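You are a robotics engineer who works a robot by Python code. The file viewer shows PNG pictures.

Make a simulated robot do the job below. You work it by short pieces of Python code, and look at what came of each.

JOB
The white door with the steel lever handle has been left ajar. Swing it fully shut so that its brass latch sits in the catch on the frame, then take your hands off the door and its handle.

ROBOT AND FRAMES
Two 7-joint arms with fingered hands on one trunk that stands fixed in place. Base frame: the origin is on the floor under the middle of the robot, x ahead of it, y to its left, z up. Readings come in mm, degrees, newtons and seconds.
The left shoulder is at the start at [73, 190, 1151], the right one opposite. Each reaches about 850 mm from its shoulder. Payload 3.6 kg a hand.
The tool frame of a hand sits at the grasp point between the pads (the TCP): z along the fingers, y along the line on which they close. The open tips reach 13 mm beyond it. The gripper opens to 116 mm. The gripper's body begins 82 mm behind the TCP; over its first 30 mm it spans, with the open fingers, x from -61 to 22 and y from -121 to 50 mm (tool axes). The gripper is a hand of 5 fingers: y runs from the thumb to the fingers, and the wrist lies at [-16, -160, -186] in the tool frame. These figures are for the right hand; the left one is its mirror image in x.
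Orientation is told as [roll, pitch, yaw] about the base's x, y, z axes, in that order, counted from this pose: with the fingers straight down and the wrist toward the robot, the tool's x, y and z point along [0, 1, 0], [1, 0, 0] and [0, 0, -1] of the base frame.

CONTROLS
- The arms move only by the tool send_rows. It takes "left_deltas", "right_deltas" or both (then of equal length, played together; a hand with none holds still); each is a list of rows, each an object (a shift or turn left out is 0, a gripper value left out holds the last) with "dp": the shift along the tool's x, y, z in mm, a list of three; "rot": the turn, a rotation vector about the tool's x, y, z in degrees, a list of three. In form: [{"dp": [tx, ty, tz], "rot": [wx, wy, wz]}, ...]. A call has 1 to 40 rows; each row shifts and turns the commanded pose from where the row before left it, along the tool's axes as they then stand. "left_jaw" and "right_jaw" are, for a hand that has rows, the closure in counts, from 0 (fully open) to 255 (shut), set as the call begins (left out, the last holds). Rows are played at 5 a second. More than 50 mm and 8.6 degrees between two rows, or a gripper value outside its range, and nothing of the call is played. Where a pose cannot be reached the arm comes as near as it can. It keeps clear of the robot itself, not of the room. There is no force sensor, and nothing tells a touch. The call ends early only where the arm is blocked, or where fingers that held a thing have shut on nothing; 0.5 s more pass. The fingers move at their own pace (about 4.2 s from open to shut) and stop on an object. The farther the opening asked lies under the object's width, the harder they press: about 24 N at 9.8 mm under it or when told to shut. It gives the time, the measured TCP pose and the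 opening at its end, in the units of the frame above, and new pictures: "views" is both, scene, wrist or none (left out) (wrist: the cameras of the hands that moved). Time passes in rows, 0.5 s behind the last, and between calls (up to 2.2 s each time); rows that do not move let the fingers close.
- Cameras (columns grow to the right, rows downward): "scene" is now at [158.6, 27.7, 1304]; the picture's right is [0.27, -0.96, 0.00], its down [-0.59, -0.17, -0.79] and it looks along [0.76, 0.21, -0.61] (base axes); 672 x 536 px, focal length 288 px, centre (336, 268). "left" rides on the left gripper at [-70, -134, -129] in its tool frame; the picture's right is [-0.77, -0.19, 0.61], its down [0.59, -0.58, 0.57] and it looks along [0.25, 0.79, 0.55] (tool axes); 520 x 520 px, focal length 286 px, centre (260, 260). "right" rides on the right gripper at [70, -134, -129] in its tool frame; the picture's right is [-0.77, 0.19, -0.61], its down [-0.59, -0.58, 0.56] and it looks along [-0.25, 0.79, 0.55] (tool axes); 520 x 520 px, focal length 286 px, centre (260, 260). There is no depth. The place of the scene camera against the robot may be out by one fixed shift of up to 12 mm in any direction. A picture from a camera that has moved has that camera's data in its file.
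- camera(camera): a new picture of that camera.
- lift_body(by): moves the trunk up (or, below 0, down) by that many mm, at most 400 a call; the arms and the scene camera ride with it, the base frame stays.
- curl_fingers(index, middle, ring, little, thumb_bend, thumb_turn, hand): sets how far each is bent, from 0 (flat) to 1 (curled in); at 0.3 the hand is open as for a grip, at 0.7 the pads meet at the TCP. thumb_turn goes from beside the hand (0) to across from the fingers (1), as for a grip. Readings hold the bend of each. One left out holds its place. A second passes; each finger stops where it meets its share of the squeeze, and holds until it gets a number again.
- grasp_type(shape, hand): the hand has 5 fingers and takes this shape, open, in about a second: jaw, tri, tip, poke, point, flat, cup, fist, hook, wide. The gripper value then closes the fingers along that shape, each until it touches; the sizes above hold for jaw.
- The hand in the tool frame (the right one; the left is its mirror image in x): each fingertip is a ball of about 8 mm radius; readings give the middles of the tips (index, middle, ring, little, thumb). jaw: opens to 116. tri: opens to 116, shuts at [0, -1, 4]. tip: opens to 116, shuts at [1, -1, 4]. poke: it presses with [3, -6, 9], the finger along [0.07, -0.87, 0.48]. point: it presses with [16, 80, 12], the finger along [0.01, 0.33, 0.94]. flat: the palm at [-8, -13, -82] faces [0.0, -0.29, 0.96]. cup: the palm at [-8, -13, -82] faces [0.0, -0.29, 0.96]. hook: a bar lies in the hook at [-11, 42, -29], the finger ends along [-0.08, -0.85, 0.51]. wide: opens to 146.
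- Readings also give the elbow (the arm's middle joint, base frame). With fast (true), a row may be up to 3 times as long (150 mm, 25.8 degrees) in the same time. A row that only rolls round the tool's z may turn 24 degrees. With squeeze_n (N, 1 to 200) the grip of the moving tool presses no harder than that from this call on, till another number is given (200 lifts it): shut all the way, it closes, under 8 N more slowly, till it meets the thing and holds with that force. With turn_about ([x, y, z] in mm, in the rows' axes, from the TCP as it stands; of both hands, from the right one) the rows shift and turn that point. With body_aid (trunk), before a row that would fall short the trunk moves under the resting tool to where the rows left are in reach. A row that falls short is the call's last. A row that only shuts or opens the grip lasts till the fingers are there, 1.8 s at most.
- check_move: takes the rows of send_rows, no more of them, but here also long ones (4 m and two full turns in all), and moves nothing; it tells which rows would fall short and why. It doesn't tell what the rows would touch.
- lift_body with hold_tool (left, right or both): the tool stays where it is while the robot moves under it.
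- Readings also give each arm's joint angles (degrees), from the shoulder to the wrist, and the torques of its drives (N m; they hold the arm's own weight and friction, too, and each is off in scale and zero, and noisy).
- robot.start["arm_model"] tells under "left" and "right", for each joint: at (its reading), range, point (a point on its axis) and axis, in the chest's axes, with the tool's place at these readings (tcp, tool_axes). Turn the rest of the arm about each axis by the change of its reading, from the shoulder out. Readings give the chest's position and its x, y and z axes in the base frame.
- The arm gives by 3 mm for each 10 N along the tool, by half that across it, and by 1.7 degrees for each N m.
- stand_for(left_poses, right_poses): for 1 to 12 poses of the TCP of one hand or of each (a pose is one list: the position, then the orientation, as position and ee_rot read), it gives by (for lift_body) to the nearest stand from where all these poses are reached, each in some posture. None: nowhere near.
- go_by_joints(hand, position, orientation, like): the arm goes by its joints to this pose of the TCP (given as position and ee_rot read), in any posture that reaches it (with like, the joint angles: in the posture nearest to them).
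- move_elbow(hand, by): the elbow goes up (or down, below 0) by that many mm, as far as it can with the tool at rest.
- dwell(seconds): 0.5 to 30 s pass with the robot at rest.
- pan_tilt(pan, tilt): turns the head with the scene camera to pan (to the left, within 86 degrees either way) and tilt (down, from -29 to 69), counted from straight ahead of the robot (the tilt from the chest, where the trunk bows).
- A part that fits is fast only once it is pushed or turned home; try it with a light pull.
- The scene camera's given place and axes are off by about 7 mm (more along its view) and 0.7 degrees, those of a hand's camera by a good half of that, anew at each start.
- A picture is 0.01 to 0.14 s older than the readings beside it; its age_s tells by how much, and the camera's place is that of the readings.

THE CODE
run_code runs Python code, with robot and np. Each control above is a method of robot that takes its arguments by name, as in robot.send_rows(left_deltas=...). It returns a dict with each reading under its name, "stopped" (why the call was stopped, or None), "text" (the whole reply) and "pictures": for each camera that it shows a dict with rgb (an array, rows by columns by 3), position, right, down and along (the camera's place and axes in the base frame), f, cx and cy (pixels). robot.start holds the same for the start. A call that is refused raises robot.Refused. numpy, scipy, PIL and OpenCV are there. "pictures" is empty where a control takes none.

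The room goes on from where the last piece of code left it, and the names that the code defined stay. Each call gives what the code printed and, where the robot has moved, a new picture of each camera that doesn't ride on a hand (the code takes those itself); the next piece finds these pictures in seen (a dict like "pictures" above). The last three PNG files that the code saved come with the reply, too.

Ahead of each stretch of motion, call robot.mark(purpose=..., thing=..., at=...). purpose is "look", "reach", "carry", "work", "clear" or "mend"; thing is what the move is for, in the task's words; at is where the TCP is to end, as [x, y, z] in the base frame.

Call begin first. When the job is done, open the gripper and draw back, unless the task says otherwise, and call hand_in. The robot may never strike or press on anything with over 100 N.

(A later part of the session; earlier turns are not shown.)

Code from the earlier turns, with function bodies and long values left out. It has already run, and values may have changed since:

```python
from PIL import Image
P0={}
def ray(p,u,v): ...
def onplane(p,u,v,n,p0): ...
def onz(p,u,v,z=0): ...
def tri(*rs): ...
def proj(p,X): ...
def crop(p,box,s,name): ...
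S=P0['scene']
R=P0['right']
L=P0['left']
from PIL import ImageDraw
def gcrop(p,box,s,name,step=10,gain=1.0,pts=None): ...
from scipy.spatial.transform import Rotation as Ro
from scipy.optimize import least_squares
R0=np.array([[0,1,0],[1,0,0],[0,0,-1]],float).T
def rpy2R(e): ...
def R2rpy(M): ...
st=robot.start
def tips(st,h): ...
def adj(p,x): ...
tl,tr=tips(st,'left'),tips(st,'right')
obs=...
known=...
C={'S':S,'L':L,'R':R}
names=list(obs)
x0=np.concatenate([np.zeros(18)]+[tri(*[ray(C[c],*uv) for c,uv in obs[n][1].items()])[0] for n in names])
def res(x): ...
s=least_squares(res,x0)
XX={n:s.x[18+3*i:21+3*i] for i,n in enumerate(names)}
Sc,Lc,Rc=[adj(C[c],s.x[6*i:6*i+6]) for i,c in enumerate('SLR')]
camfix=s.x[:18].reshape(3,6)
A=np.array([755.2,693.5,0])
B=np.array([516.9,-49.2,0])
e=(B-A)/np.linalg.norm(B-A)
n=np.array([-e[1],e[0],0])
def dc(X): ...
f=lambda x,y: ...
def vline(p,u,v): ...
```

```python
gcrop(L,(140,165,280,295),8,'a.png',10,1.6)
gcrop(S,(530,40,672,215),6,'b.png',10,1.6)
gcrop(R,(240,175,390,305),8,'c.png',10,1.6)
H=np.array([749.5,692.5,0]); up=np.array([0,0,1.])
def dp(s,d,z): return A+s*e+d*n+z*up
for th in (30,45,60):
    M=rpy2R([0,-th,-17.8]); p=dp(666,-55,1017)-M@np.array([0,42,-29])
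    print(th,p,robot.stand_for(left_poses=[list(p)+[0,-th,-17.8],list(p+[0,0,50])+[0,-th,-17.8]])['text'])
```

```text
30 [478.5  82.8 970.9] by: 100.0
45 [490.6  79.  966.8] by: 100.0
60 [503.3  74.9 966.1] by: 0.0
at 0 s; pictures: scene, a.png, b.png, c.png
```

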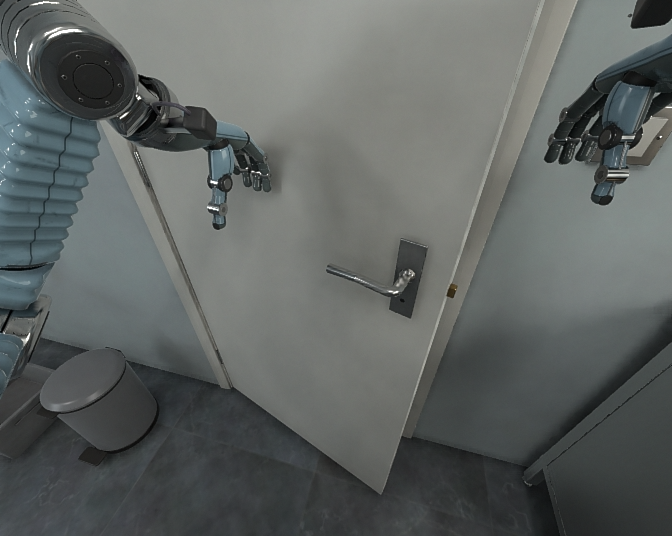

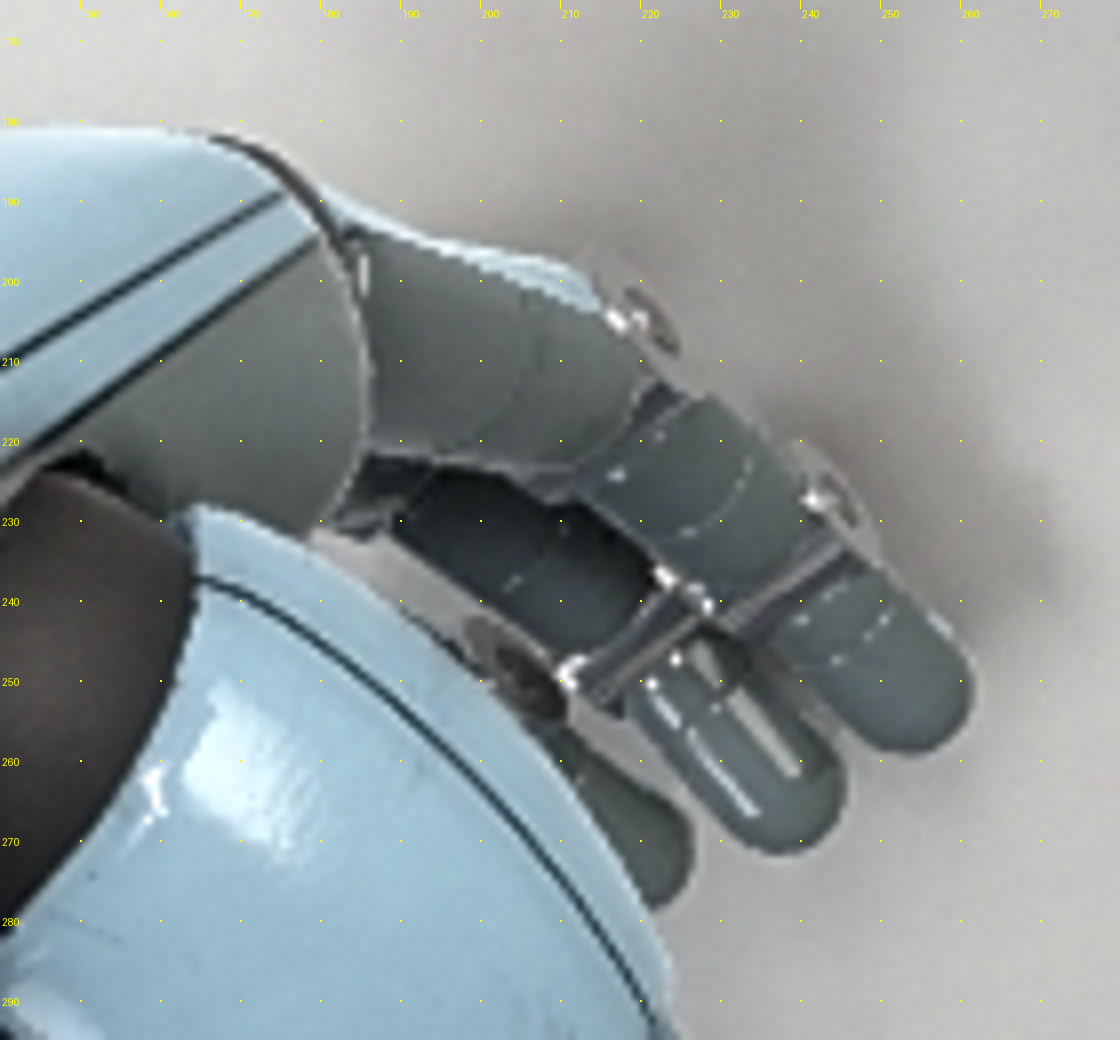

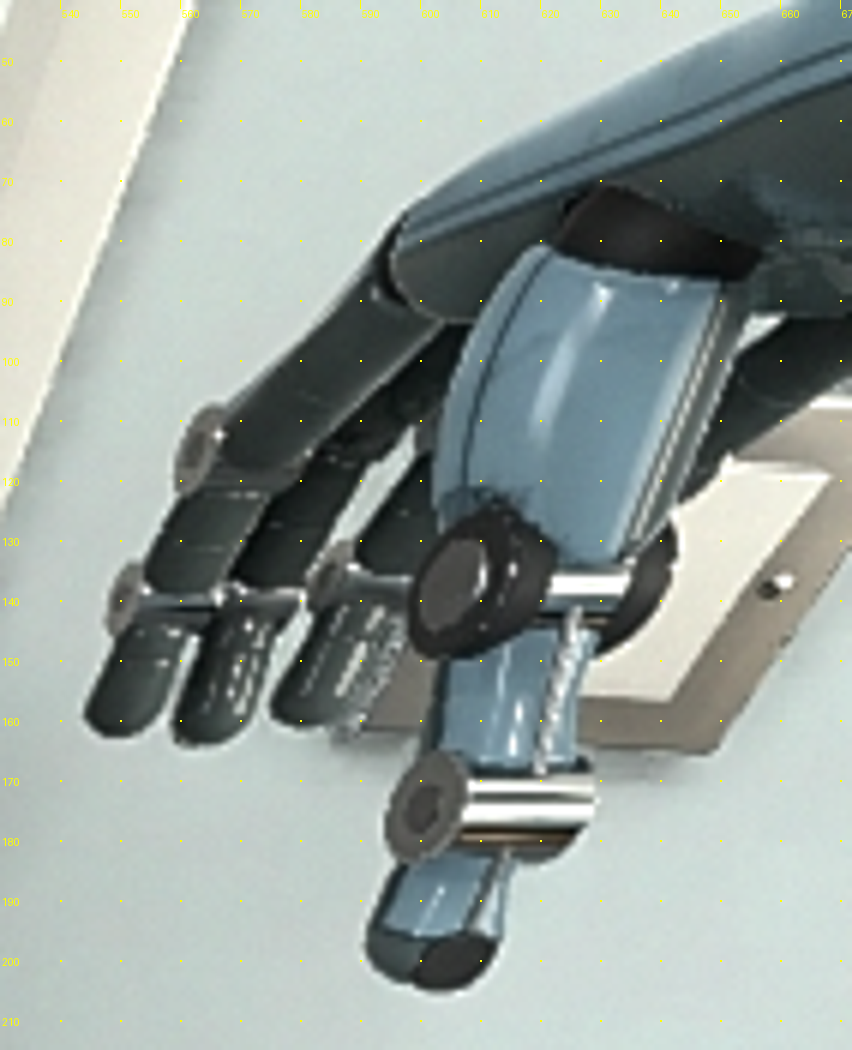

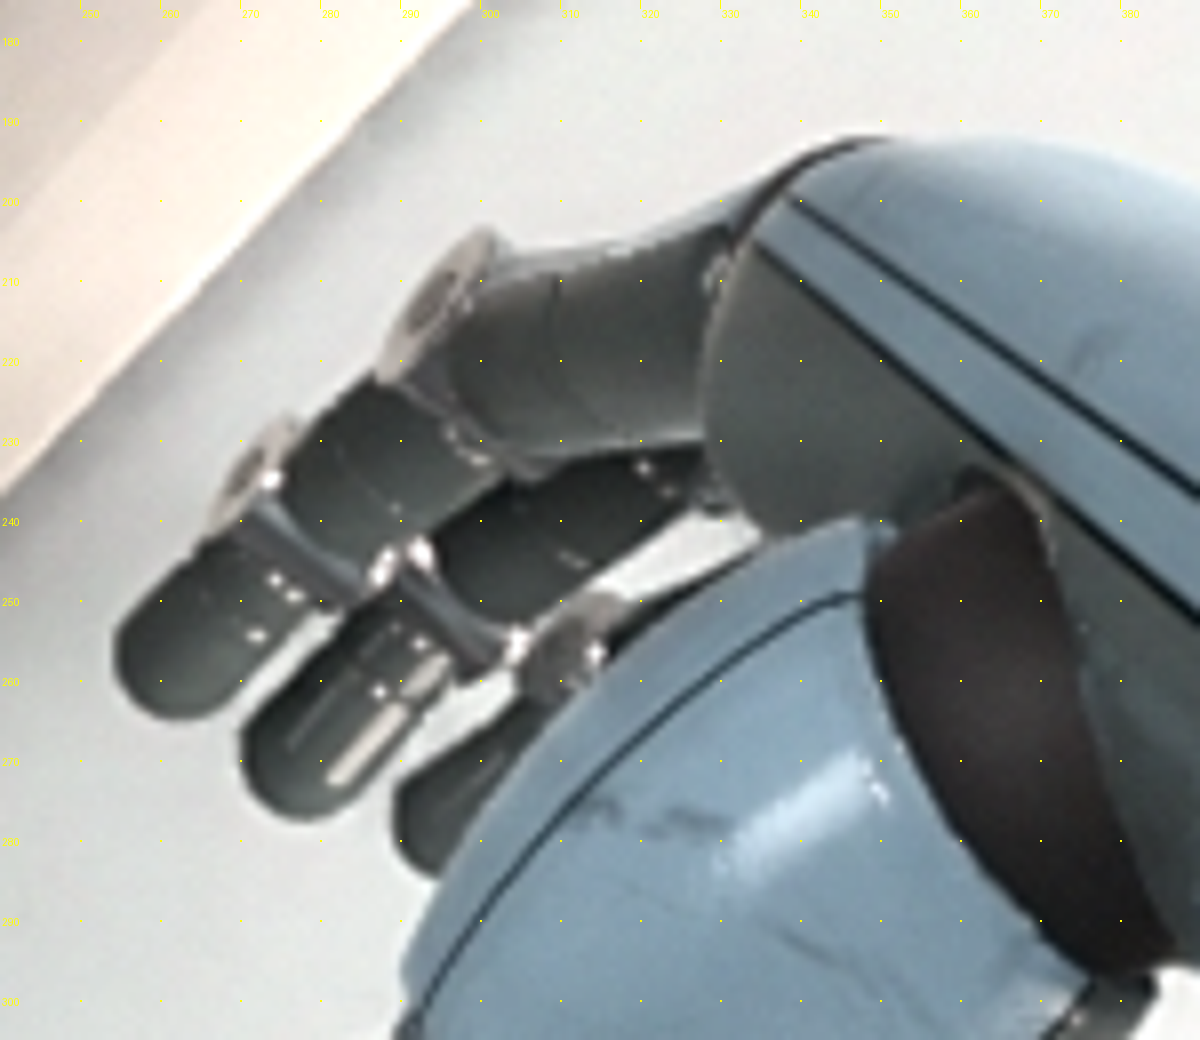

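```python
def totool(st,h,X): return rpy2R(st[h+'_ee_rot']).T@(np.array(X)-st[h+'_position'])
for nm,a,b in [('pip',(563,114.5),(294,213)),('dip',(550.5,140),(271,235)),('tip',(550.8,156.5),(262.5,256.5)),('mcp',(596,78),(333,203)),('th2',(604.5,137),(279,327)),('th3',(600.5,174),(241,386))]:
    X,er=tri(ray(Sc,*a),ray(Rc,*b)); print(nm,totool(st,'right',X),er[0])
def rows_between(poses):
    out=[]
    for (p0,M0),(p1,M1) in zip(poses[:-1],poses[1:]):
        out.append({'dp':[float(v) for v in M0.T@(p1-p0)],'rot':[float(v) for v in np.degrees(Ro.from_matrix(M0.T@M1).as_rotvec())]})
    return out
def rot_about(pose,c,ax,deg):
    Q=Ro.from_rotvec(np.radians(deg)*np.array(ax,float)).as_matrix(); return (c+Q@(pose[0]-c),Q@pose[1])
SP=dp(723,0,1016.5)
for h in ('left','right'):
  cur=(np.array(st[h+'_position']),rpy2R(st[h+'_ee_rot']))
  for th in (20,30,45,60):
    M=rpy2R([0,-th,-17.8]); s0=666 if h=='left' else 640
    p=dp(s0,-55,1017)-M@np.array([0,42,-29]); g=(dp(s0,-55,1017)-M@np.array([0,0,-56]),M)
    pr=rot_about(g,SP,n,-40)
    ps=[cur,(p+[0,0,60],M),(p,M),g,rot_about(g,SP,n,-20),pr,rot_about(pr,H,up,9),rot_about(pr,H,up,18),rot_about(g,H,up,18)]
    print(h,th,g[0],pr[0],robot.check_move(**{h+'_deltas':rows_between(ps)})['text'])
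```

```text
pip [ 19.8  55.9 -48.2] 0.23253954271586919
dip [ 16.7  68.5 -15.3] 0.3651732390194554
tip [ 8.7 66.1  5. ] 0.28184931032973604
mcp [ 28.   -7.3 -90.9] 0.7936587675422894
th2 [ 14.7 -47.  -46. ] 0.2300960973649772
th3 [  8.8 -61.3 -14.9] 0.0474818050300793
left 20 [517.6  70.3 964.4] [503.3  25.7 939.9] left hand would fall short: row 1, 2 (row 1: joint 4 at its end (1 is at the shoulder); short by 76.0 mm and 9.0 degrees; another posture of the arm reaches the last pose; with body_aid the robot looks for a place from which the rows are in reach)
left fingertips at the last pose, as now bent (base frame): [[784.0, 20.0, 983.0], [784.0, 39.0, 983.0], [782.0, 57.0, 987.0], [775.0, 73.0, 1006.0], [659.0, 29.0, 938.0]]
left 30 [526.   67.6 968.5] [512.5  25.5 943.1] left hand would fall short: row 1, 2, 3 (row 1: joint 4 at its end (1 is at the shoulder); short by 97.0 mm and 16.0 degrees; another posture of the arm reaches the last pose; with body_aid the robot looks for a place from which the rows are in reach)
left fingertips at the last pose, as now bent (base frame): [[789.0, 20.0, 998.0], [789.0, 39.0, 998.0], [786.0, 57.0, 1002.0], [776.0, 73.0, 1019.0], [673.0, 29.0, 932.0]]
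left 45 [537.1  64.  977.4] [525.3  27.4 949.9] left hand would fall short: row 1, 2, 3, 4 (row 1: joint 4 at its end (1 is at the shoulder); short by 116.0 mm and 26.0 degrees; another posture of the arm reaches the last pose; with body_aid the robot looks for a place from which the rows are in reach)
left fingertips at the last pose, as now bent (base frame): [[791.0, 20.0, 1021.0], [791.0, 39.0, 1021.0], [787.0, 57.0, 1025.0], [773.0, 73.0, 1039.0], [696.0, 29.0, 928.0]]
left 60 [545.5  61.3 989. ] [536.1  31.8 958.8] left hand would fall short: row 1, 2, 3, 5 (row 1: joint 4 at its end (1 is at the shoulder); short by 129.0 mm and 36.0 degrees; another posture of the arm reaches the last pose; with body_aid the robot looks for a place from which the rows are in reach)
left fingertips at the last pose, as now bent (base frame): [[787.0, 20.0, 1044.0], [787.0, 39.0, 1044.0], [783.0, 57.0, 1047.0], [765.0, 73.0, 1057.0], [720.0, 29.0, 929.0]]
right 20 [525.5  95.  964.4] [509.4  44.7 923.2] every row is in reach
right fingertips at the last pose, as now bent (base frame): [[785.0, 64.0, 983.0], [785.0, 45.0, 983.0], [783.0, 27.0, 987.0], [777.0, 11.0, 1006.0], [660.0, 55.0, 938.0]]
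right 30 [534.   92.3 968.5] [518.6  44.5 926.4] every row is in reach
right fingertips at the last pose, as now bent (base frame): [[790.0, 64.0, 997.0], [790.0, 45.0, 997.0], [788.0, 27.0, 1002.0], [778.0, 11.0, 1019.0], [674.0, 55.0, 932.0]]
right 45 [545.   88.8 977.4] [531.4  46.4 933.2] right hand would fall short: row 1, 2 (row 1: the arm would meet the robot's body; short by 28.0 mm and 4.0 degrees; another posture of the arm reaches the last pose; with body_aid the robot looks for a place from which the rows are in reach)
right fingertips at the last pose, as now bent (base frame): [[792.0, 64.0, 1021.0], [792.0, 45.0, 1021.0], [789.0, 27.0, 1024.0], [774.0, 11.0, 1039.0], [697.0, 55.0, 928.0]]
right 60 [553.5  86.1 989. ] [542.1  50.8 942.1] right hand would fall short: row 1, 2, 3, 4, 5, 6 (row 1: the arm would meet the robot's body; short by 62.0 mm and 12.0 degrees; another posture of the arm reaches the last pose; with body_aid the robot looks for a place from which the rows are in reach)
right fingertips at the last pose, as now bent (base frame): [[788.0, 64.0, 1044.0], [788.0, 45.0, 1044.0], [784.0, 27.0, 1046.0], [767.0, 11.0, 1056.0], [721.0, 55.0, 929.0]]
at 0 s; pictures: scene
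```

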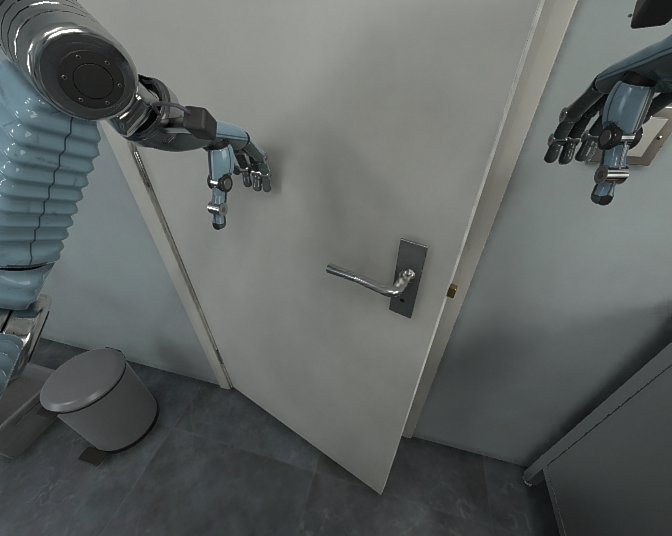

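```python
AM=robot.start['arm_model']
def fk(h,q,cp,cR,full=False):
    m=AM[h]; Rr=np.eye(3); t=np.zeros(3); pts=[];axs=[]
    for i in range(7):
        p=np.array(m['point'][i]);a=np.array(m['axis'][i]);a=a/np.linalg.norm(a)
        pts.append(cp+cR@(Rr@p+t));axs.append(cR@Rr@a)
        Q=Ro.from_rotvec(a*np.radians(q[i]-m['at'][i])).as_matrix()
        t=t+Rr@(p-Q@p);Rr=Rr@Q
    P=cp+cR@(Rr@np.array(m['tcp'])+t); M=cR@Rr@np.array(m['tool_axes']).T
    return (P,M,np.array(pts),np.array(axs)) if full else (P,M)
cp0=np.array(st['chest position']);cR0=np.array(st['chest axes']).T
print(fk('left',st['left_joint angles'],cp0,cR0))
def ik(h,pose,q0,cp,cR):
    rg=np.array(AM[h]['range'])
    def r(q):
        P,M=fk(h,q,cp,cR); return np.concatenate([P-pose[0],200*Ro.from_matrix(M.T@pose[1]).as_rotvec(),0.02*(q-q0)])
    s=least_squares(r,np.clip(q0,rg[:,0]+.01,rg[:,1]-.01),bounds=(rg[:,0],rg[:,1])); return s.x,np.linalg.norm(s.fun[:6])
for th in (20,30):
  for lift in (120,180,240):
    M=rpy2R([0,-th,-17.8]); g=(dp(655,-55,1017)-M@np.array([0,36,-34]),M); pr=rot_about(g,SP,n,-40)
    ps=[(np.array(st['left_position']),R0),(g[0]+[0,0,50],M),g,pr,rot_about(pr,H,up,18),rot_about(g,H,up,18)]
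    q=np.array(st['left_joint angles']); print(th,lift)
    for p in ps:
        q,er=ik('left',p,q,cp0+[0,0,lift],cR0); print('   ',q,round(er,1),fk('left',q,cp0+[0,0,lift],cR0,True)[2][3])
```

```text
(array([ 532.9,  273.6, 1111.4]), array([[-0.,  1.,  0.],
       [ 1.,  0., -0.],
       [-0.,  0., -1.]]))
20 120
    [ 30.1  54.1   4.2 126.7  44.3 -93.   33.3] 0.0 [ 199.8  431.6 1114. ]
    [ 10.   34.8 -20.4 141.6   6.3 -63.6  30.9] 0.0 [ 108.8  359.5 1004.3]
    [  4.4  33.3 -23.1 135.4   1.  -53.   30.5] 0.0 [ 76.6 353.2 996.6]
    [ -1.5  31.7 -20.9 122.9  25.1 -27.3  43.4] 0.0 [ 43.  348.  993.6]
    [ 27.1   0.6 -10.7  85.6  -3.9 -30.9  51.1] 0.0 [193.9 176.2 980.1]
    [ 33.7   5.3 -18.7  93.5 -20.5 -56.1  35. ] 0.0 [228.6 191.3 997.3]
20 180
    [ 22.1  51.3   1.  126.2  37.6 -84.6  32.2] 0.0 [ 168.3  427.  1145.6]
    [  2.6  30.5 -22.  133.9   1.3 -51.   27. ] 0.0 [  65.5  341.2 1049.4]
    [ -1.   28.4 -23.6 126.2  -2.7 -40.9  26.8] 0.0 [  44.2  331.  1044.4]
    [ -1.3  32.  -26.1 112.   23.2 -15.6  43.1] 0.0 [  43.1  347.2 1053.1]
    [ 26.1  -2.4  -7.6  74.4  -2.9 -19.1  45.9] 0.0 [ 187.1  162.2 1038.3]
    [ 29.   -1.3 -13.3  85.3 -26.8 -43.6  32.8] 0.0 [ 201.3  163.  1044.5]
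20 240
    [ 15.9  48.5  -3.1 123.4  31.1 -75.5  31.4] 0.0 [ 140.5  419.5 1183.7]
    [ -2.2  26.3 -22.7 124.5  -1.9 -38.9  23.7] 0.0 [  36.8  320.9 1100.2]
    [ -4.   23.7 -23.4 115.4  -4.9 -29.2  23.5] 0.0 [  25.7  307.5 1095.5]
    [  0.8  31.2 -31.2  99.4  20.2  -4.2  45.2] 0.0 [  53.4  341.  1109.3]
    [28.3 -4.2 -4.3 59.1  2.2 -5.9 38.3] 0.0 [ 196.5  152.6 1103.5]
    [ 26.9  -9.5  -3.1  74.4 -34.  -28.9  29.1] 0.0 [ 185.1  126.  1103.5]
30 120
    [ 30.1  54.1   4.2 126.7  44.3 -93.   33.3] 0.0 [ 199.8  431.6 1114. ]
    [  1.2  28.  -18.8 137.8  -0.9 -45.5  25.4] 0.0 [ 57.7 330.5 983.8]
    [ -3.1  25.8 -20.3 130.4  -4.7 -34.8  25.1] 0.0 [ 31.7 319.6 980. ]
    [ -6.6  21.5 -20.  119.5  15.  -17.7  41. ] 0.0 [ 10.5 297.8 973.9]
    [ 24.8 -15.    2.7  80.2 -13.6 -15.6  39.7] 0.0 [170.  101.9 984.3]
    [ 26.6 -10.4  -4.5  90.1 -31.2 -33.6  22.2] 0.0 [182.2 120.9 983.6]
30 180
    [ 22.1  51.3   1.  126.2  37.6 -84.6  32.2] 0.0 [ 168.3  427.  1145.6]
    [ -4.7  22.8 -18.9 128.7  -2.1 -32.5  19.8] 0.0 [  22.4  305.3 1035. ]
    [ -6.9  20.6 -19.7 120.   -4.5 -22.4  19.2] 0.0 [   8.9  293.2 1032.5]
    [ -6.1  21.2 -22.9 107.6  16.7  -6.   38. ] 0.0 [  12.6  295.3 1032.7]
    [ 26.2 -15.7   7.7  67.1  -1.7  -3.1  25.6] 0.0 [ 175.6   99.4 1047.2]
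    [ 25.4 -20.1   9.   80.4 -29.9 -17.4   9. ] 0.0 [ 167.5   78.4 1052. ]
30 240
    [ 15.9  48.5  -3.1 123.4  31.1 -75.5  31.4] 0.0 [ 140.5  419.5 1183.7]
    [ -7.5  18.8 -18.8 118.1  -1.9 -20.4  15.1] 0.0 [   4.9  284.4 1090.4]
    [ -7.9  16.5 -19.1 108.   -3.3 -10.8  14.3] 0.0 [   2.6  272.5 1087.3]
    [ -3.5  20.8 -26.4  93.8  16.9   5.6  37.9] 0.0 [  27.1  291.4 1089.5]
    [ 30.7 -10.6   4.1  48.2  15.5  11.6  15.7] 0.0 [ 202.   120.7 1112.3]
    [ 28.2 -23.   20.2  67.6 -23.6  -3.3  -3.4] 0.1 [ 175.2   66.8 1120. ]
at 0 s; pictures: none, as the robot has not moved
```

```python
robot.mark(purpose='reach',thing='steel lever handle',at=[488,92,971])
r=robot.grasp_type(shape='hook',hand='left'); print(r['text'])
rh=r
P1={c:robot.camera(camera=c)['pictures'][c] for c in('scene','left')}
r=robot.lift_body(by=180,hold_tool='both'); print(r['text'])
gcrop(P1['scene'],(150,90,320,230),6,'a.png',10,1.3)
gcrop(P1['left'],(0,0,520,520),2,'b.png',40,1.3)
```

```text
t: 1.6
left_position: [532.0, 274.9, 1111.6]
left_ee_rot: [0.0, 0.1, 0.1]
left_opening: 39.7
left_shape: hook
left_bend: [0.51, 0.47, 0.49, 0.62, 0.82, 0.14]
left_fingertips: [[-8.2, 37.9, -8.4], [10.8, 42.2, -1.8], [30.5, 38.7, -5.8], [50.7, 21.2, -22.1], [-48.7, 44.9, -54.7]]
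left_joint angles: [49.9, 59.8, 5.7, 120.8, 56.0, -106.7, 34.9]
left_joint torques: [9.47, 13.24, 2.86, 0.29, -0.73, 0.8, -0.23]
left_elbow: [257.9, 432.5, 1075.4]
right_position: [569.1, -167.1, 1185.8]
right_ee_rot: [0.0, 0.0, 0.2]
right_opening: 115.9
right_shape: jaw
right_bend: [0.3, 0.3, 0.3, 0.3, 0.3, 0.98]
right_fingertips: [[8.7, 65.6, 4.6], [-10.4, 66.4, 5.4], [-28.0, 66.7, 0.6], [-44.0, 65.4, -19.6], [-0.6, -66.8, 3.9]]
right_joint angles: [77.5, 49.3, -13.0, 109.6, 50.3, -115.1, 43.0]
right_joint torques: [12.63, 7.49, 5.76, 0.75, -0.77, 1.3, 0.16]
right_elbow: [344.0, -348.8, 1147.3]
trunk travel left (down, up): [-341.0, 421.0]
chest position: [38.2, -0.0, 1147.5]
chest axes: [[0.9924, -0.0004, -0.1228], [0.0004, 1.0, -0.0001], [0.1228, 0.0001, 0.9924]]
head pan, tilt: [15.7, 37.8]
t: 5.0
left_position: [532.7, 273.8, 1110.0]
left_ee_rot: [0.0, 0.1, 0.0]
left_opening: 39.7
left_shape: hook
left_bend: [0.54, 0.49, 0.55, 0.67, 0.82, 0.14]
left_fingertips: [[-8.3, 34.0, -10.2], [10.7, 40.2, -3.0], [29.9, 32.1, -8.6], [50.1, 15.9, -24.6], [-48.7, 44.9, -54.7]]
left_joint angles: [22.4, 49.1, -3.8, 119.7, 36.4, -82.8, 30.3]
left_joint torques: [9.0, 13.35, 3.71, 3.69, -0.59, 0.67, -0.12]
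left_elbow: [160.9, 419.5, 1149.4]
right_position: [570.1, -166.6, 1184.8]
right_ee_rot: [0.0, 0.1, 0.2]
right_opening: 115.9
right_shape: jaw
right_bend: [0.3, 0.3, 0.3, 0.3, 0.3, 0.98]
right_fingertips: [[8.7, 65.6, 4.6], [-10.4, 66.4, 5.4], [-28.0, 66.7, 0.6], [-44.0, 65.4, -19.6], [-0.6, -66.8, 3.9]]
right_joint angles: [47.9, 46.0, -21.5, 115.7, 35.6, -94.7, 44.9]
right_joint torques: [13.1, 7.86, 7.15, 2.63, -0.82, 1.16, 0.14]
right_elbow: [263.5, -375.6, 1210.7]
trunk travel left (down, up): [-521.0, 241.0]
chest position: [6.9, 0.2, 1327.3]
chest axes: [[0.9997, 0.0, -0.0241], [0.0, 1.0, -0.0001], [0.0241, 0.0001, 0.9997]]
head pan, tilt: [15.7, 37.8]
at 5 s; pictures: scene, a.png, b.png
```

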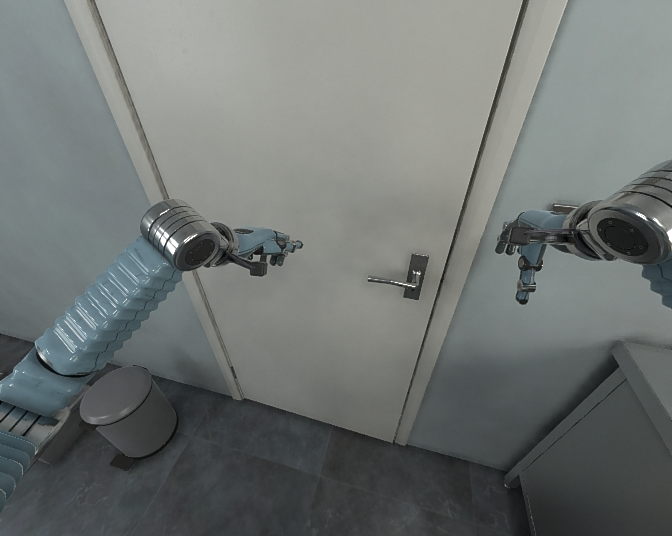

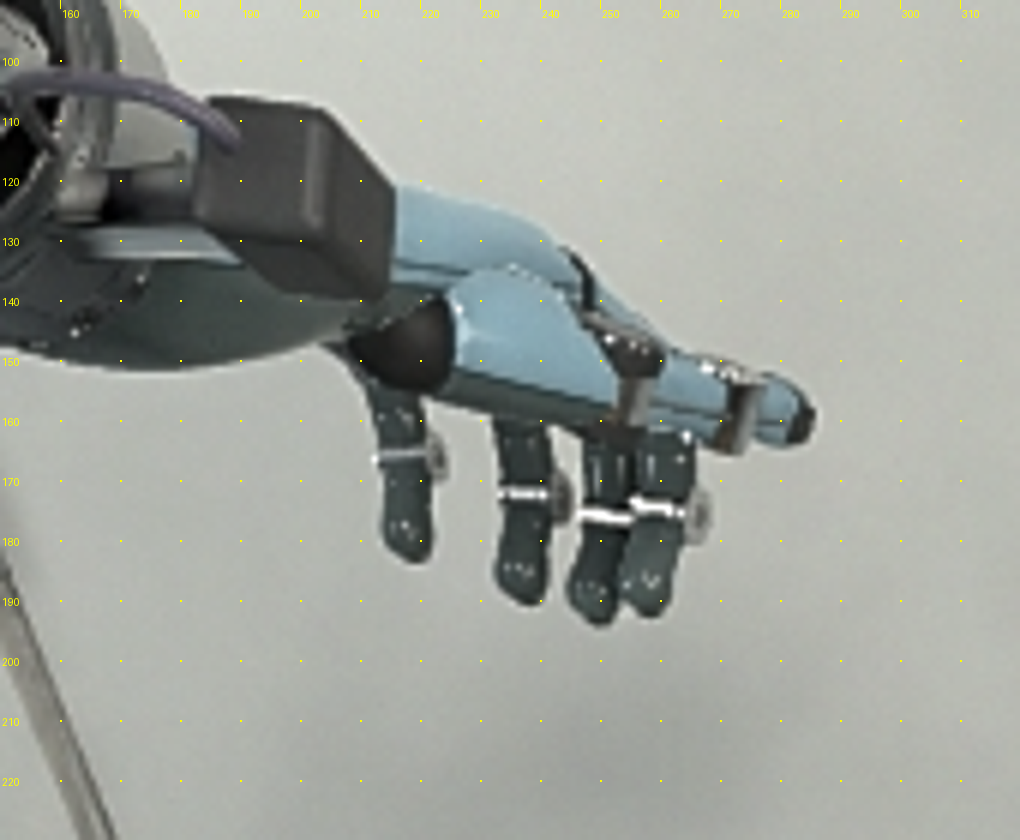

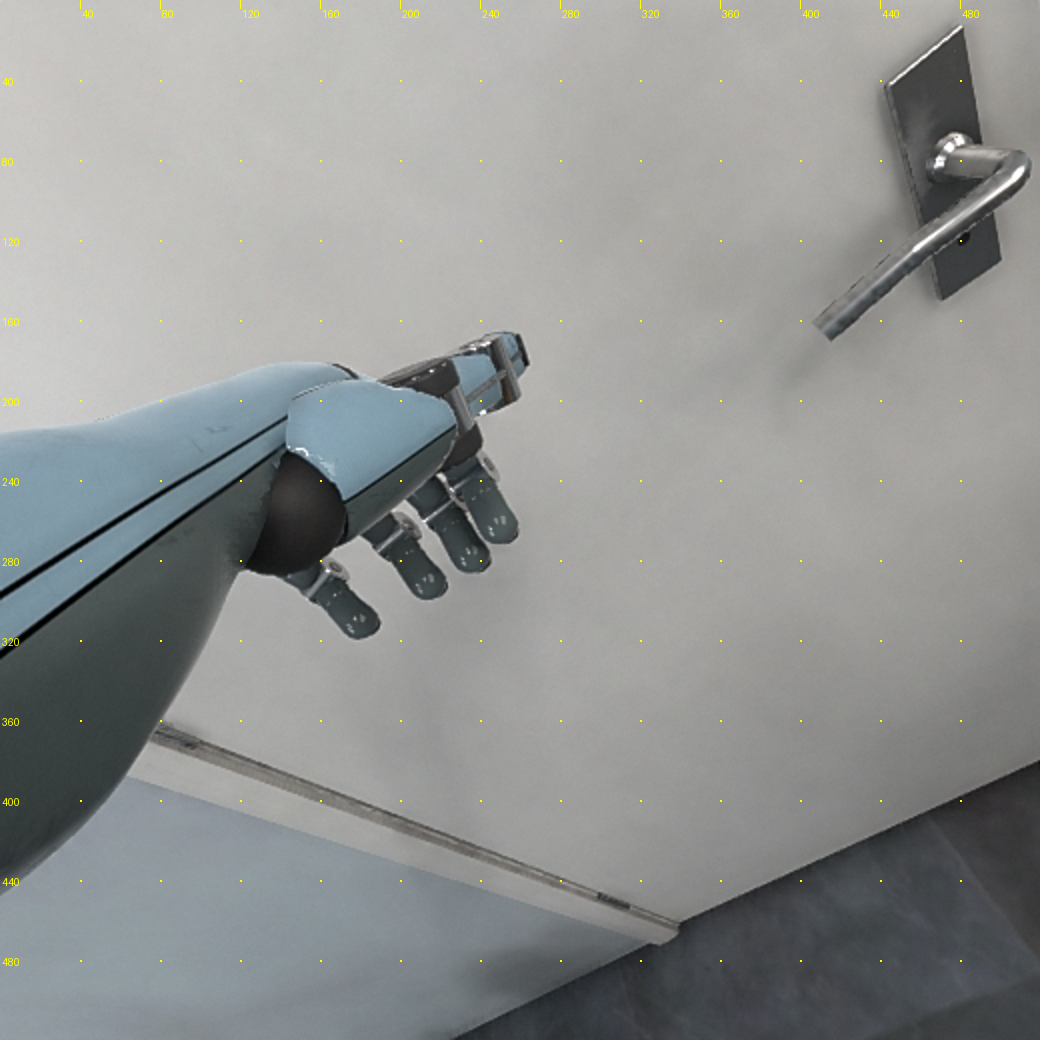

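```python
r2=r
P2={c:robot.camera(camera=c)['pictures'][c] for c in('scene','left','right')}
for c in P2: print(c,{k:v for k,v in P2[c].items() if k!='rgb'})
gcrop(P2['scene'],(350,225,490,335),8,'a.png',10,1.3)
gcrop(P2['right'],(0,0,520,520),2,'b.png',40,1.2)
gcrop(P2['left'],(380,0,520,180),6,'c.png',10,1.2)
```

```text
scene {'position': array([ 118.9,   27.7, 1484.5]), 'right': array([ 0.3, -1. ,  0. ]), 'down': array([-0.6, -0.2, -0.8]), 'along': array([ 0.8,  0.2, -0.6]), 'f': 288.0, 'cx': 336.0, 'cy': 268.0, 'age_s': 0.031}
left {'position': array([ 397.5,  205.2, 1239.2]), 'right': array([-0.2, -0.8, -0.6]), 'down': array([-0.6,  0.6, -0.6]), 'along': array([ 0.8,  0.2, -0.6]), 'f': 285.7, 'cx': 260.0, 'cy': 260.0, 'age_s': 0.045}
right {'position': array([ 436. ,  -96.5, 1313.9]), 'right': array([ 0.2, -0.8,  0.6]), 'down': array([-0.6, -0.6, -0.6]), 'along': array([ 0.8, -0.2, -0.6]), 'f': 285.7, 'cx': 260.0, 'cy': 260.0, 'age_s': 0.021}
at 5 s; pictures: a.png, b.png, c.png
```

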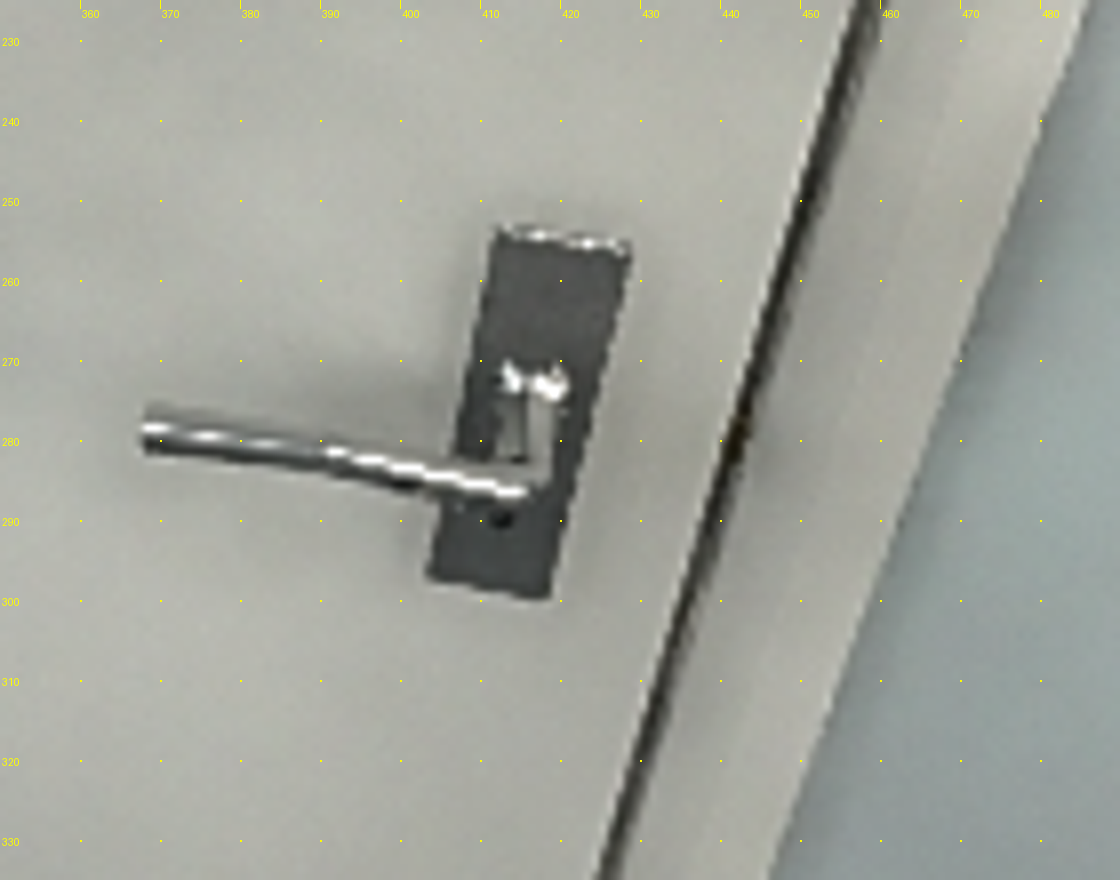

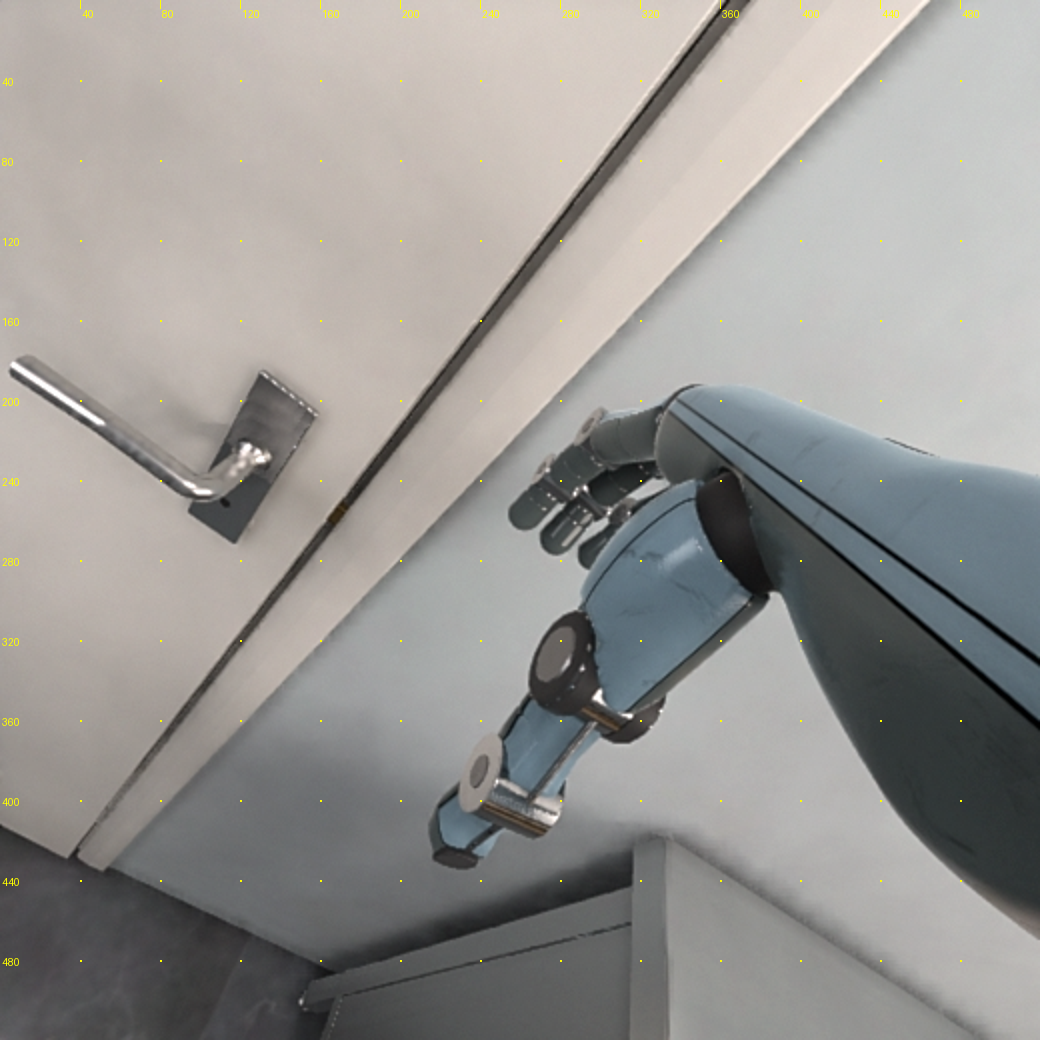

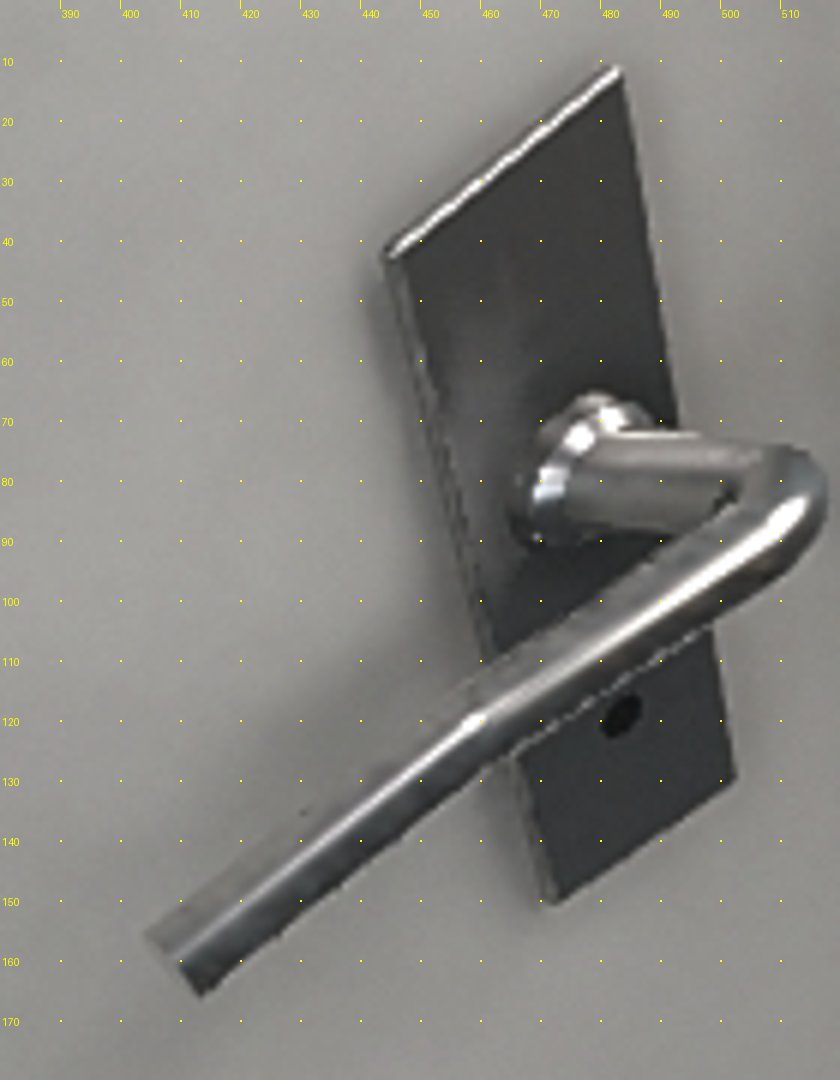

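```python
def fixcam(p,c):
    p0=P0[c]; x=camfix[['scene','left','right'].index(c)]
    B0=np.array([p0['right'],p0['down'],p0['along']]).T; B1=np.array([p['right'],p['down'],p['along']]).T
    T=B1@B0.T; return adj(p,np.concatenate([T@x[:3],T@x[3:]]))
S2,L2,R2=[fixcam(P2[c],c) for c in('scene','left','right')]
gcrop(R2,(0,165,190,285),7,'a.png',10,1.2)
im1=crop(R2,(145,230,195,280),12,'t.png'); im0=crop(R,(145,230,195,280),12,'t.png')
im3=crop(R2,(15,395,65,445),12,'t.png'); im2=crop(R,(15,395,65,445),12,'t.png')
W=Image.new('RGB',(1200,1200));W.paste(im0,(0,0));W.paste(im1,(600,0));W.paste(im2,(0,600));W.paste(im3,(600,600));W=W.point(lambda v:int(255*(v/255)**.6));W.save('b.png')
gcrop(R,(40,150,280,420),4,'c.png',20,2.0)
for nm,a,b,c in [('tl',(412,254.5),(446,43),(131,186)),('tr',(428.7,256.5),(483.5,12),(158,206.5)),('bl',(403,297),(472.5,150.7),(93.5,254.5)),('br',(418.6,300),(502.7,129.3),(117,271.5)),('key',(412.4,289.4),(483.5,119),(112.5,250.5)),('tip',(368,278.5),(408.7,160.5),(9,182))]:
    print(nm,tri(ray(S2,*a),ray(L2,*b),ray(R2,*c)),tri(ray(L2,*b),ray(R2,*c))[0])
print(tri(ray(S2,442,279),ray(R2,169,256)))
```

```text
tl (array([ 733.5,   -8.5, 1076.5]), [np.float64(2.000065814294349), np.float64(0.7154572902796822), np.float64(1.6846825056522081)]) [ 734.4   -9.4 1076.8]
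tr (array([ 730.7,  -47.6, 1078.4]), [np.float64(1.2662802295070295), np.float64(1.0446481881008332), np.float64(1.4785317439735342)]) [ 731.2  -48.3 1078.5]
bl (array([732.4,  -6.5, 931.5]), [np.float64(1.2204609809274125), np.float64(1.8091756619975725), np.float64(1.6952525121373887)]) [732.7  -7.2 931.2]
br (array([730.6, -47.7, 931.9]), [np.float64(0.26785205866962386), np.float64(0.9548428605718335), np.float64(0.8690884921873232)]) [730.7 -47.8 931.8]
key (array([730.5, -26.9, 965.5]), [np.float64(1.440391317781334), np.float64(1.4239567692271984), np.float64(1.1917192361482203)]) [730.9 -27.8 965. ]
tip (array([ 685.2,   89.2, 1017.3]), [np.float64(1.3239071078494236), np.float64(0.7539927953928875), np.float64(1.110241054532754)]) [ 685.5   88.6 1017.7]
(array([753. , -94.5, 999.4]), [np.float64(0.6695870819360811), np.float64(0.6695870819359986)])
at 5 s; pictures: t.png, b.png, c.png
```

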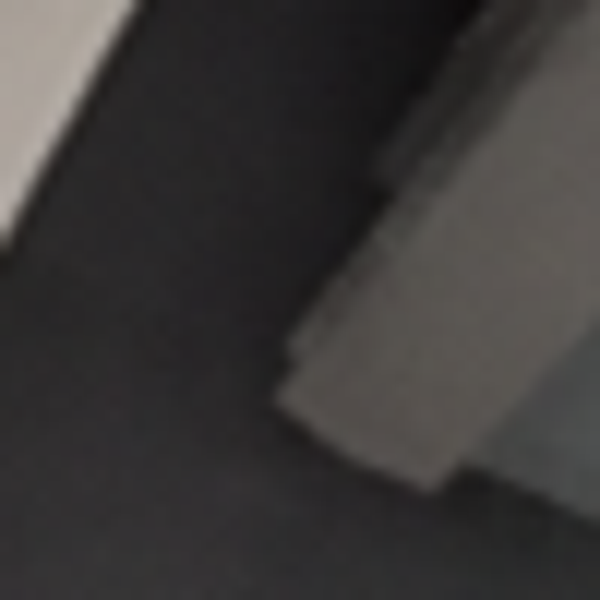

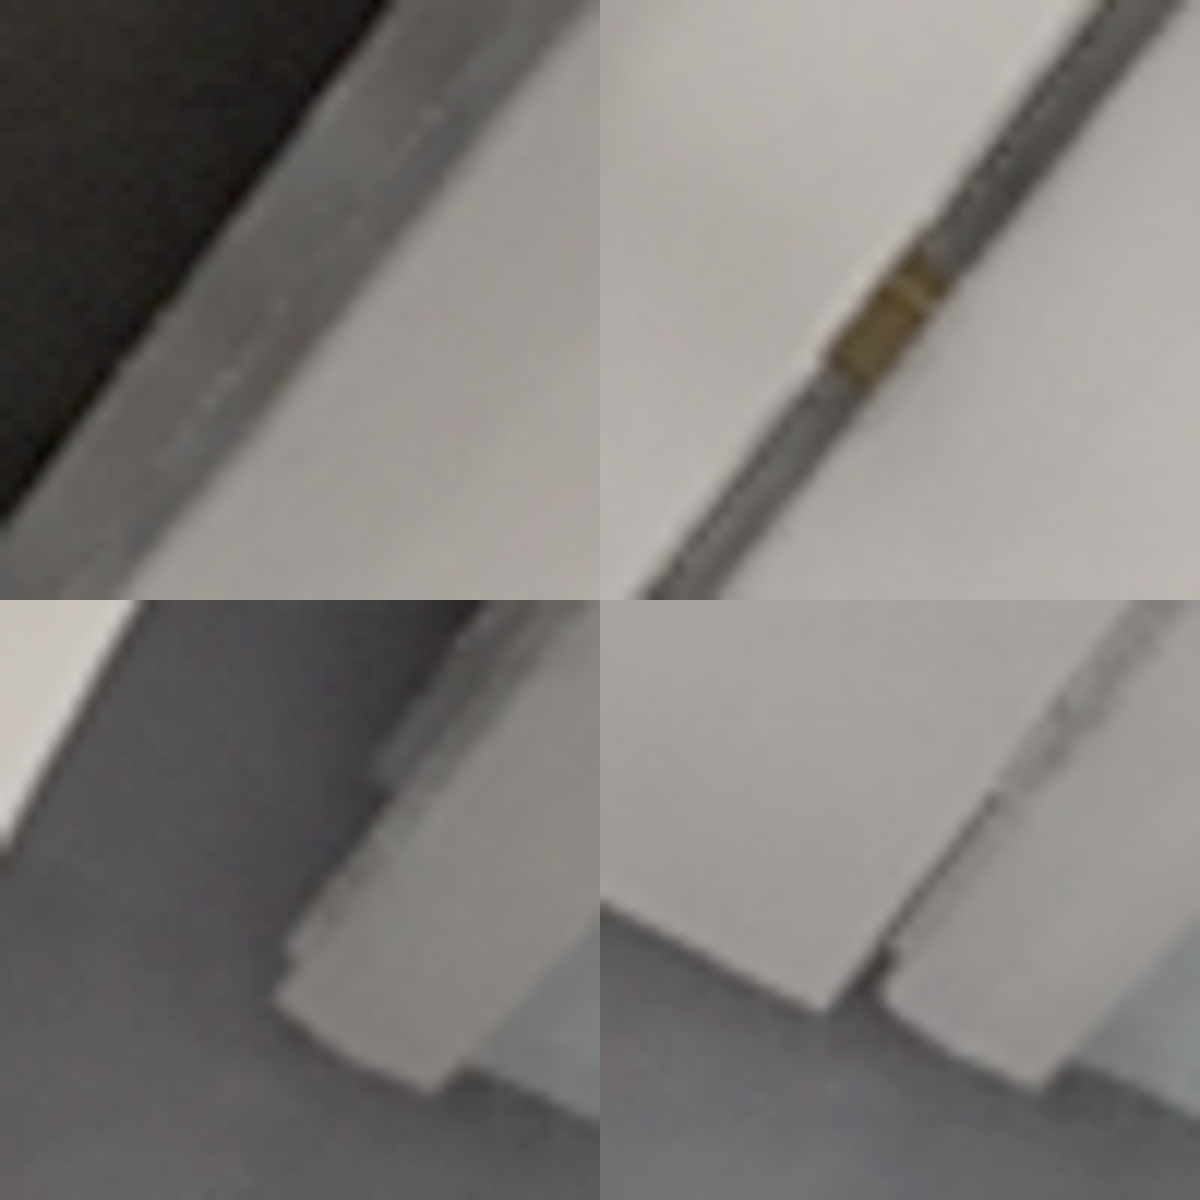

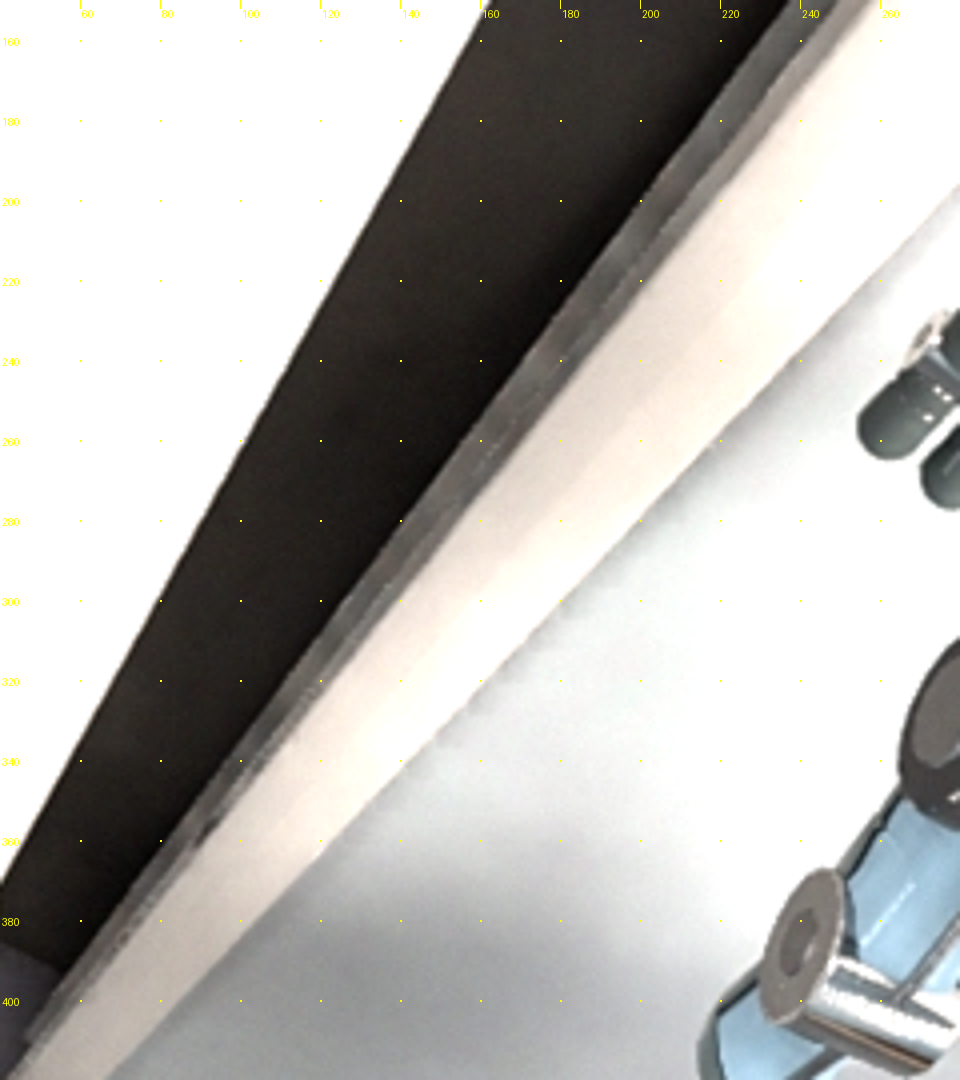

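```python
for uv in [(15,378),(31.5,368.5),(39.3,376.5),(24.5,385.5)]: print('latch top',dc(onz(Rc,*uv,1007)))
print('door back edge',dc(onplane(Rc,78.5,300,e,A+783*e)),dc(onplane(Rc,26,300,e,A+783*e)))
for uv in [(0,412.5),(33.7,429.5)]: print('R bottom',onz(R2,*uv,8))
for uv in [(38.3,427.7),(51.5,435.8)]: print('R trim',onz(R2,*uv,0))
L1=fixcam(P1['left'],'left')
print('tip at 1.6 s',onz(L1,411,163.5,1017.3),'now',onz(L2,408.7,160.5,1017.3))
for uv in [(408.7,160.5),(435,139.5),(461,119),(490,99.5),(509,83)]: print('bar L',onz(L2,*uv,1017))
for uv in [(10,182.5),(52,213),(85,235),(100,243)]: print('bar R',onz(R2,*uv,1017))
S1=fixcam(P1['scene'],'scene')
for nm,a,b in [('iDIP',(260,174.3),(236.5,237)),('mDIP',(251,175.7),(219.5,255)),('rDIP',(237,172.3),(195,269)),('lDIP',(216.7,165.5),(158,291)),('itip',(257.5,188),(249.5,262)),('th3',(273.5,159.5),(254,184)),('th2',(256,155),(228,205)),('tht',(280,158),(255,175))]:
    X,er=tri(ray(S1,*a),ray(L1,*b)); print(nm,totool(rh,'left',X),round(er[0],1))
gcrop(R2,(0,165,190,285),7,'a.png',10,1.2)
gcrop(L2,(0,0,520,520),2,'b.png',40,1.2)
gcrop(S2,(210,370,440,470),5,'c.png',20,1.5)
```

```text
latch top [ 784.8   16.1 1007. ]
latch top [ 785.5   28.1 1007. ]
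latch top [ 795.    28.4 1007. ]
latch top [ 794.3   17.3 1007. ]
door back edge [ 783.    44.3 1106.6] [ 783.     4.4 1145.9]
R bottom [735.6  28.5   8. ]
R bottom [732.5 -87.5   8. ]
R trim [743.6 -95.7   0. ]
R trim [ 739.  -146.6    0. ]
tip at 1.6 s [ 678.7   90.2 1017.3] now [ 684.9   88.5 1017.3]
bar L [ 685.3   88.4 1017. ]
bar L [ 687.2   54.6 1017. ]
bar L [ 688.6   22.8 1017. ]
bar L [ 685.3   -7.  1017. ]
bar L [ 688.4  -30.  1017. ]
bar R [ 687.    88.6 1017. ]
bar R [ 684.2   37.1 1017. ]
bar R [ 684.3   -3.9 1017. ]
bar R [ 686.9  -21.7 1017. ]
iDIP [-12.7  47.4 -26.3] 0.5
mDIP [ 13.   61.3 -16.3] 0.0
rDIP [ 37.2  59.9 -20.8] 0.6
lDIP [ 69.   52.  -31.7] 0.4
itip [-6.  43.4 -3.8] 0.3
th3 [-51.8  23.6 -59.7] 0.2
th2 [-37.2   0.9 -70.5] 0.7
tht [-54.2  40.8 -56.9] 0.1
at 5 s; pictures: a.png, b.png, c.png
```

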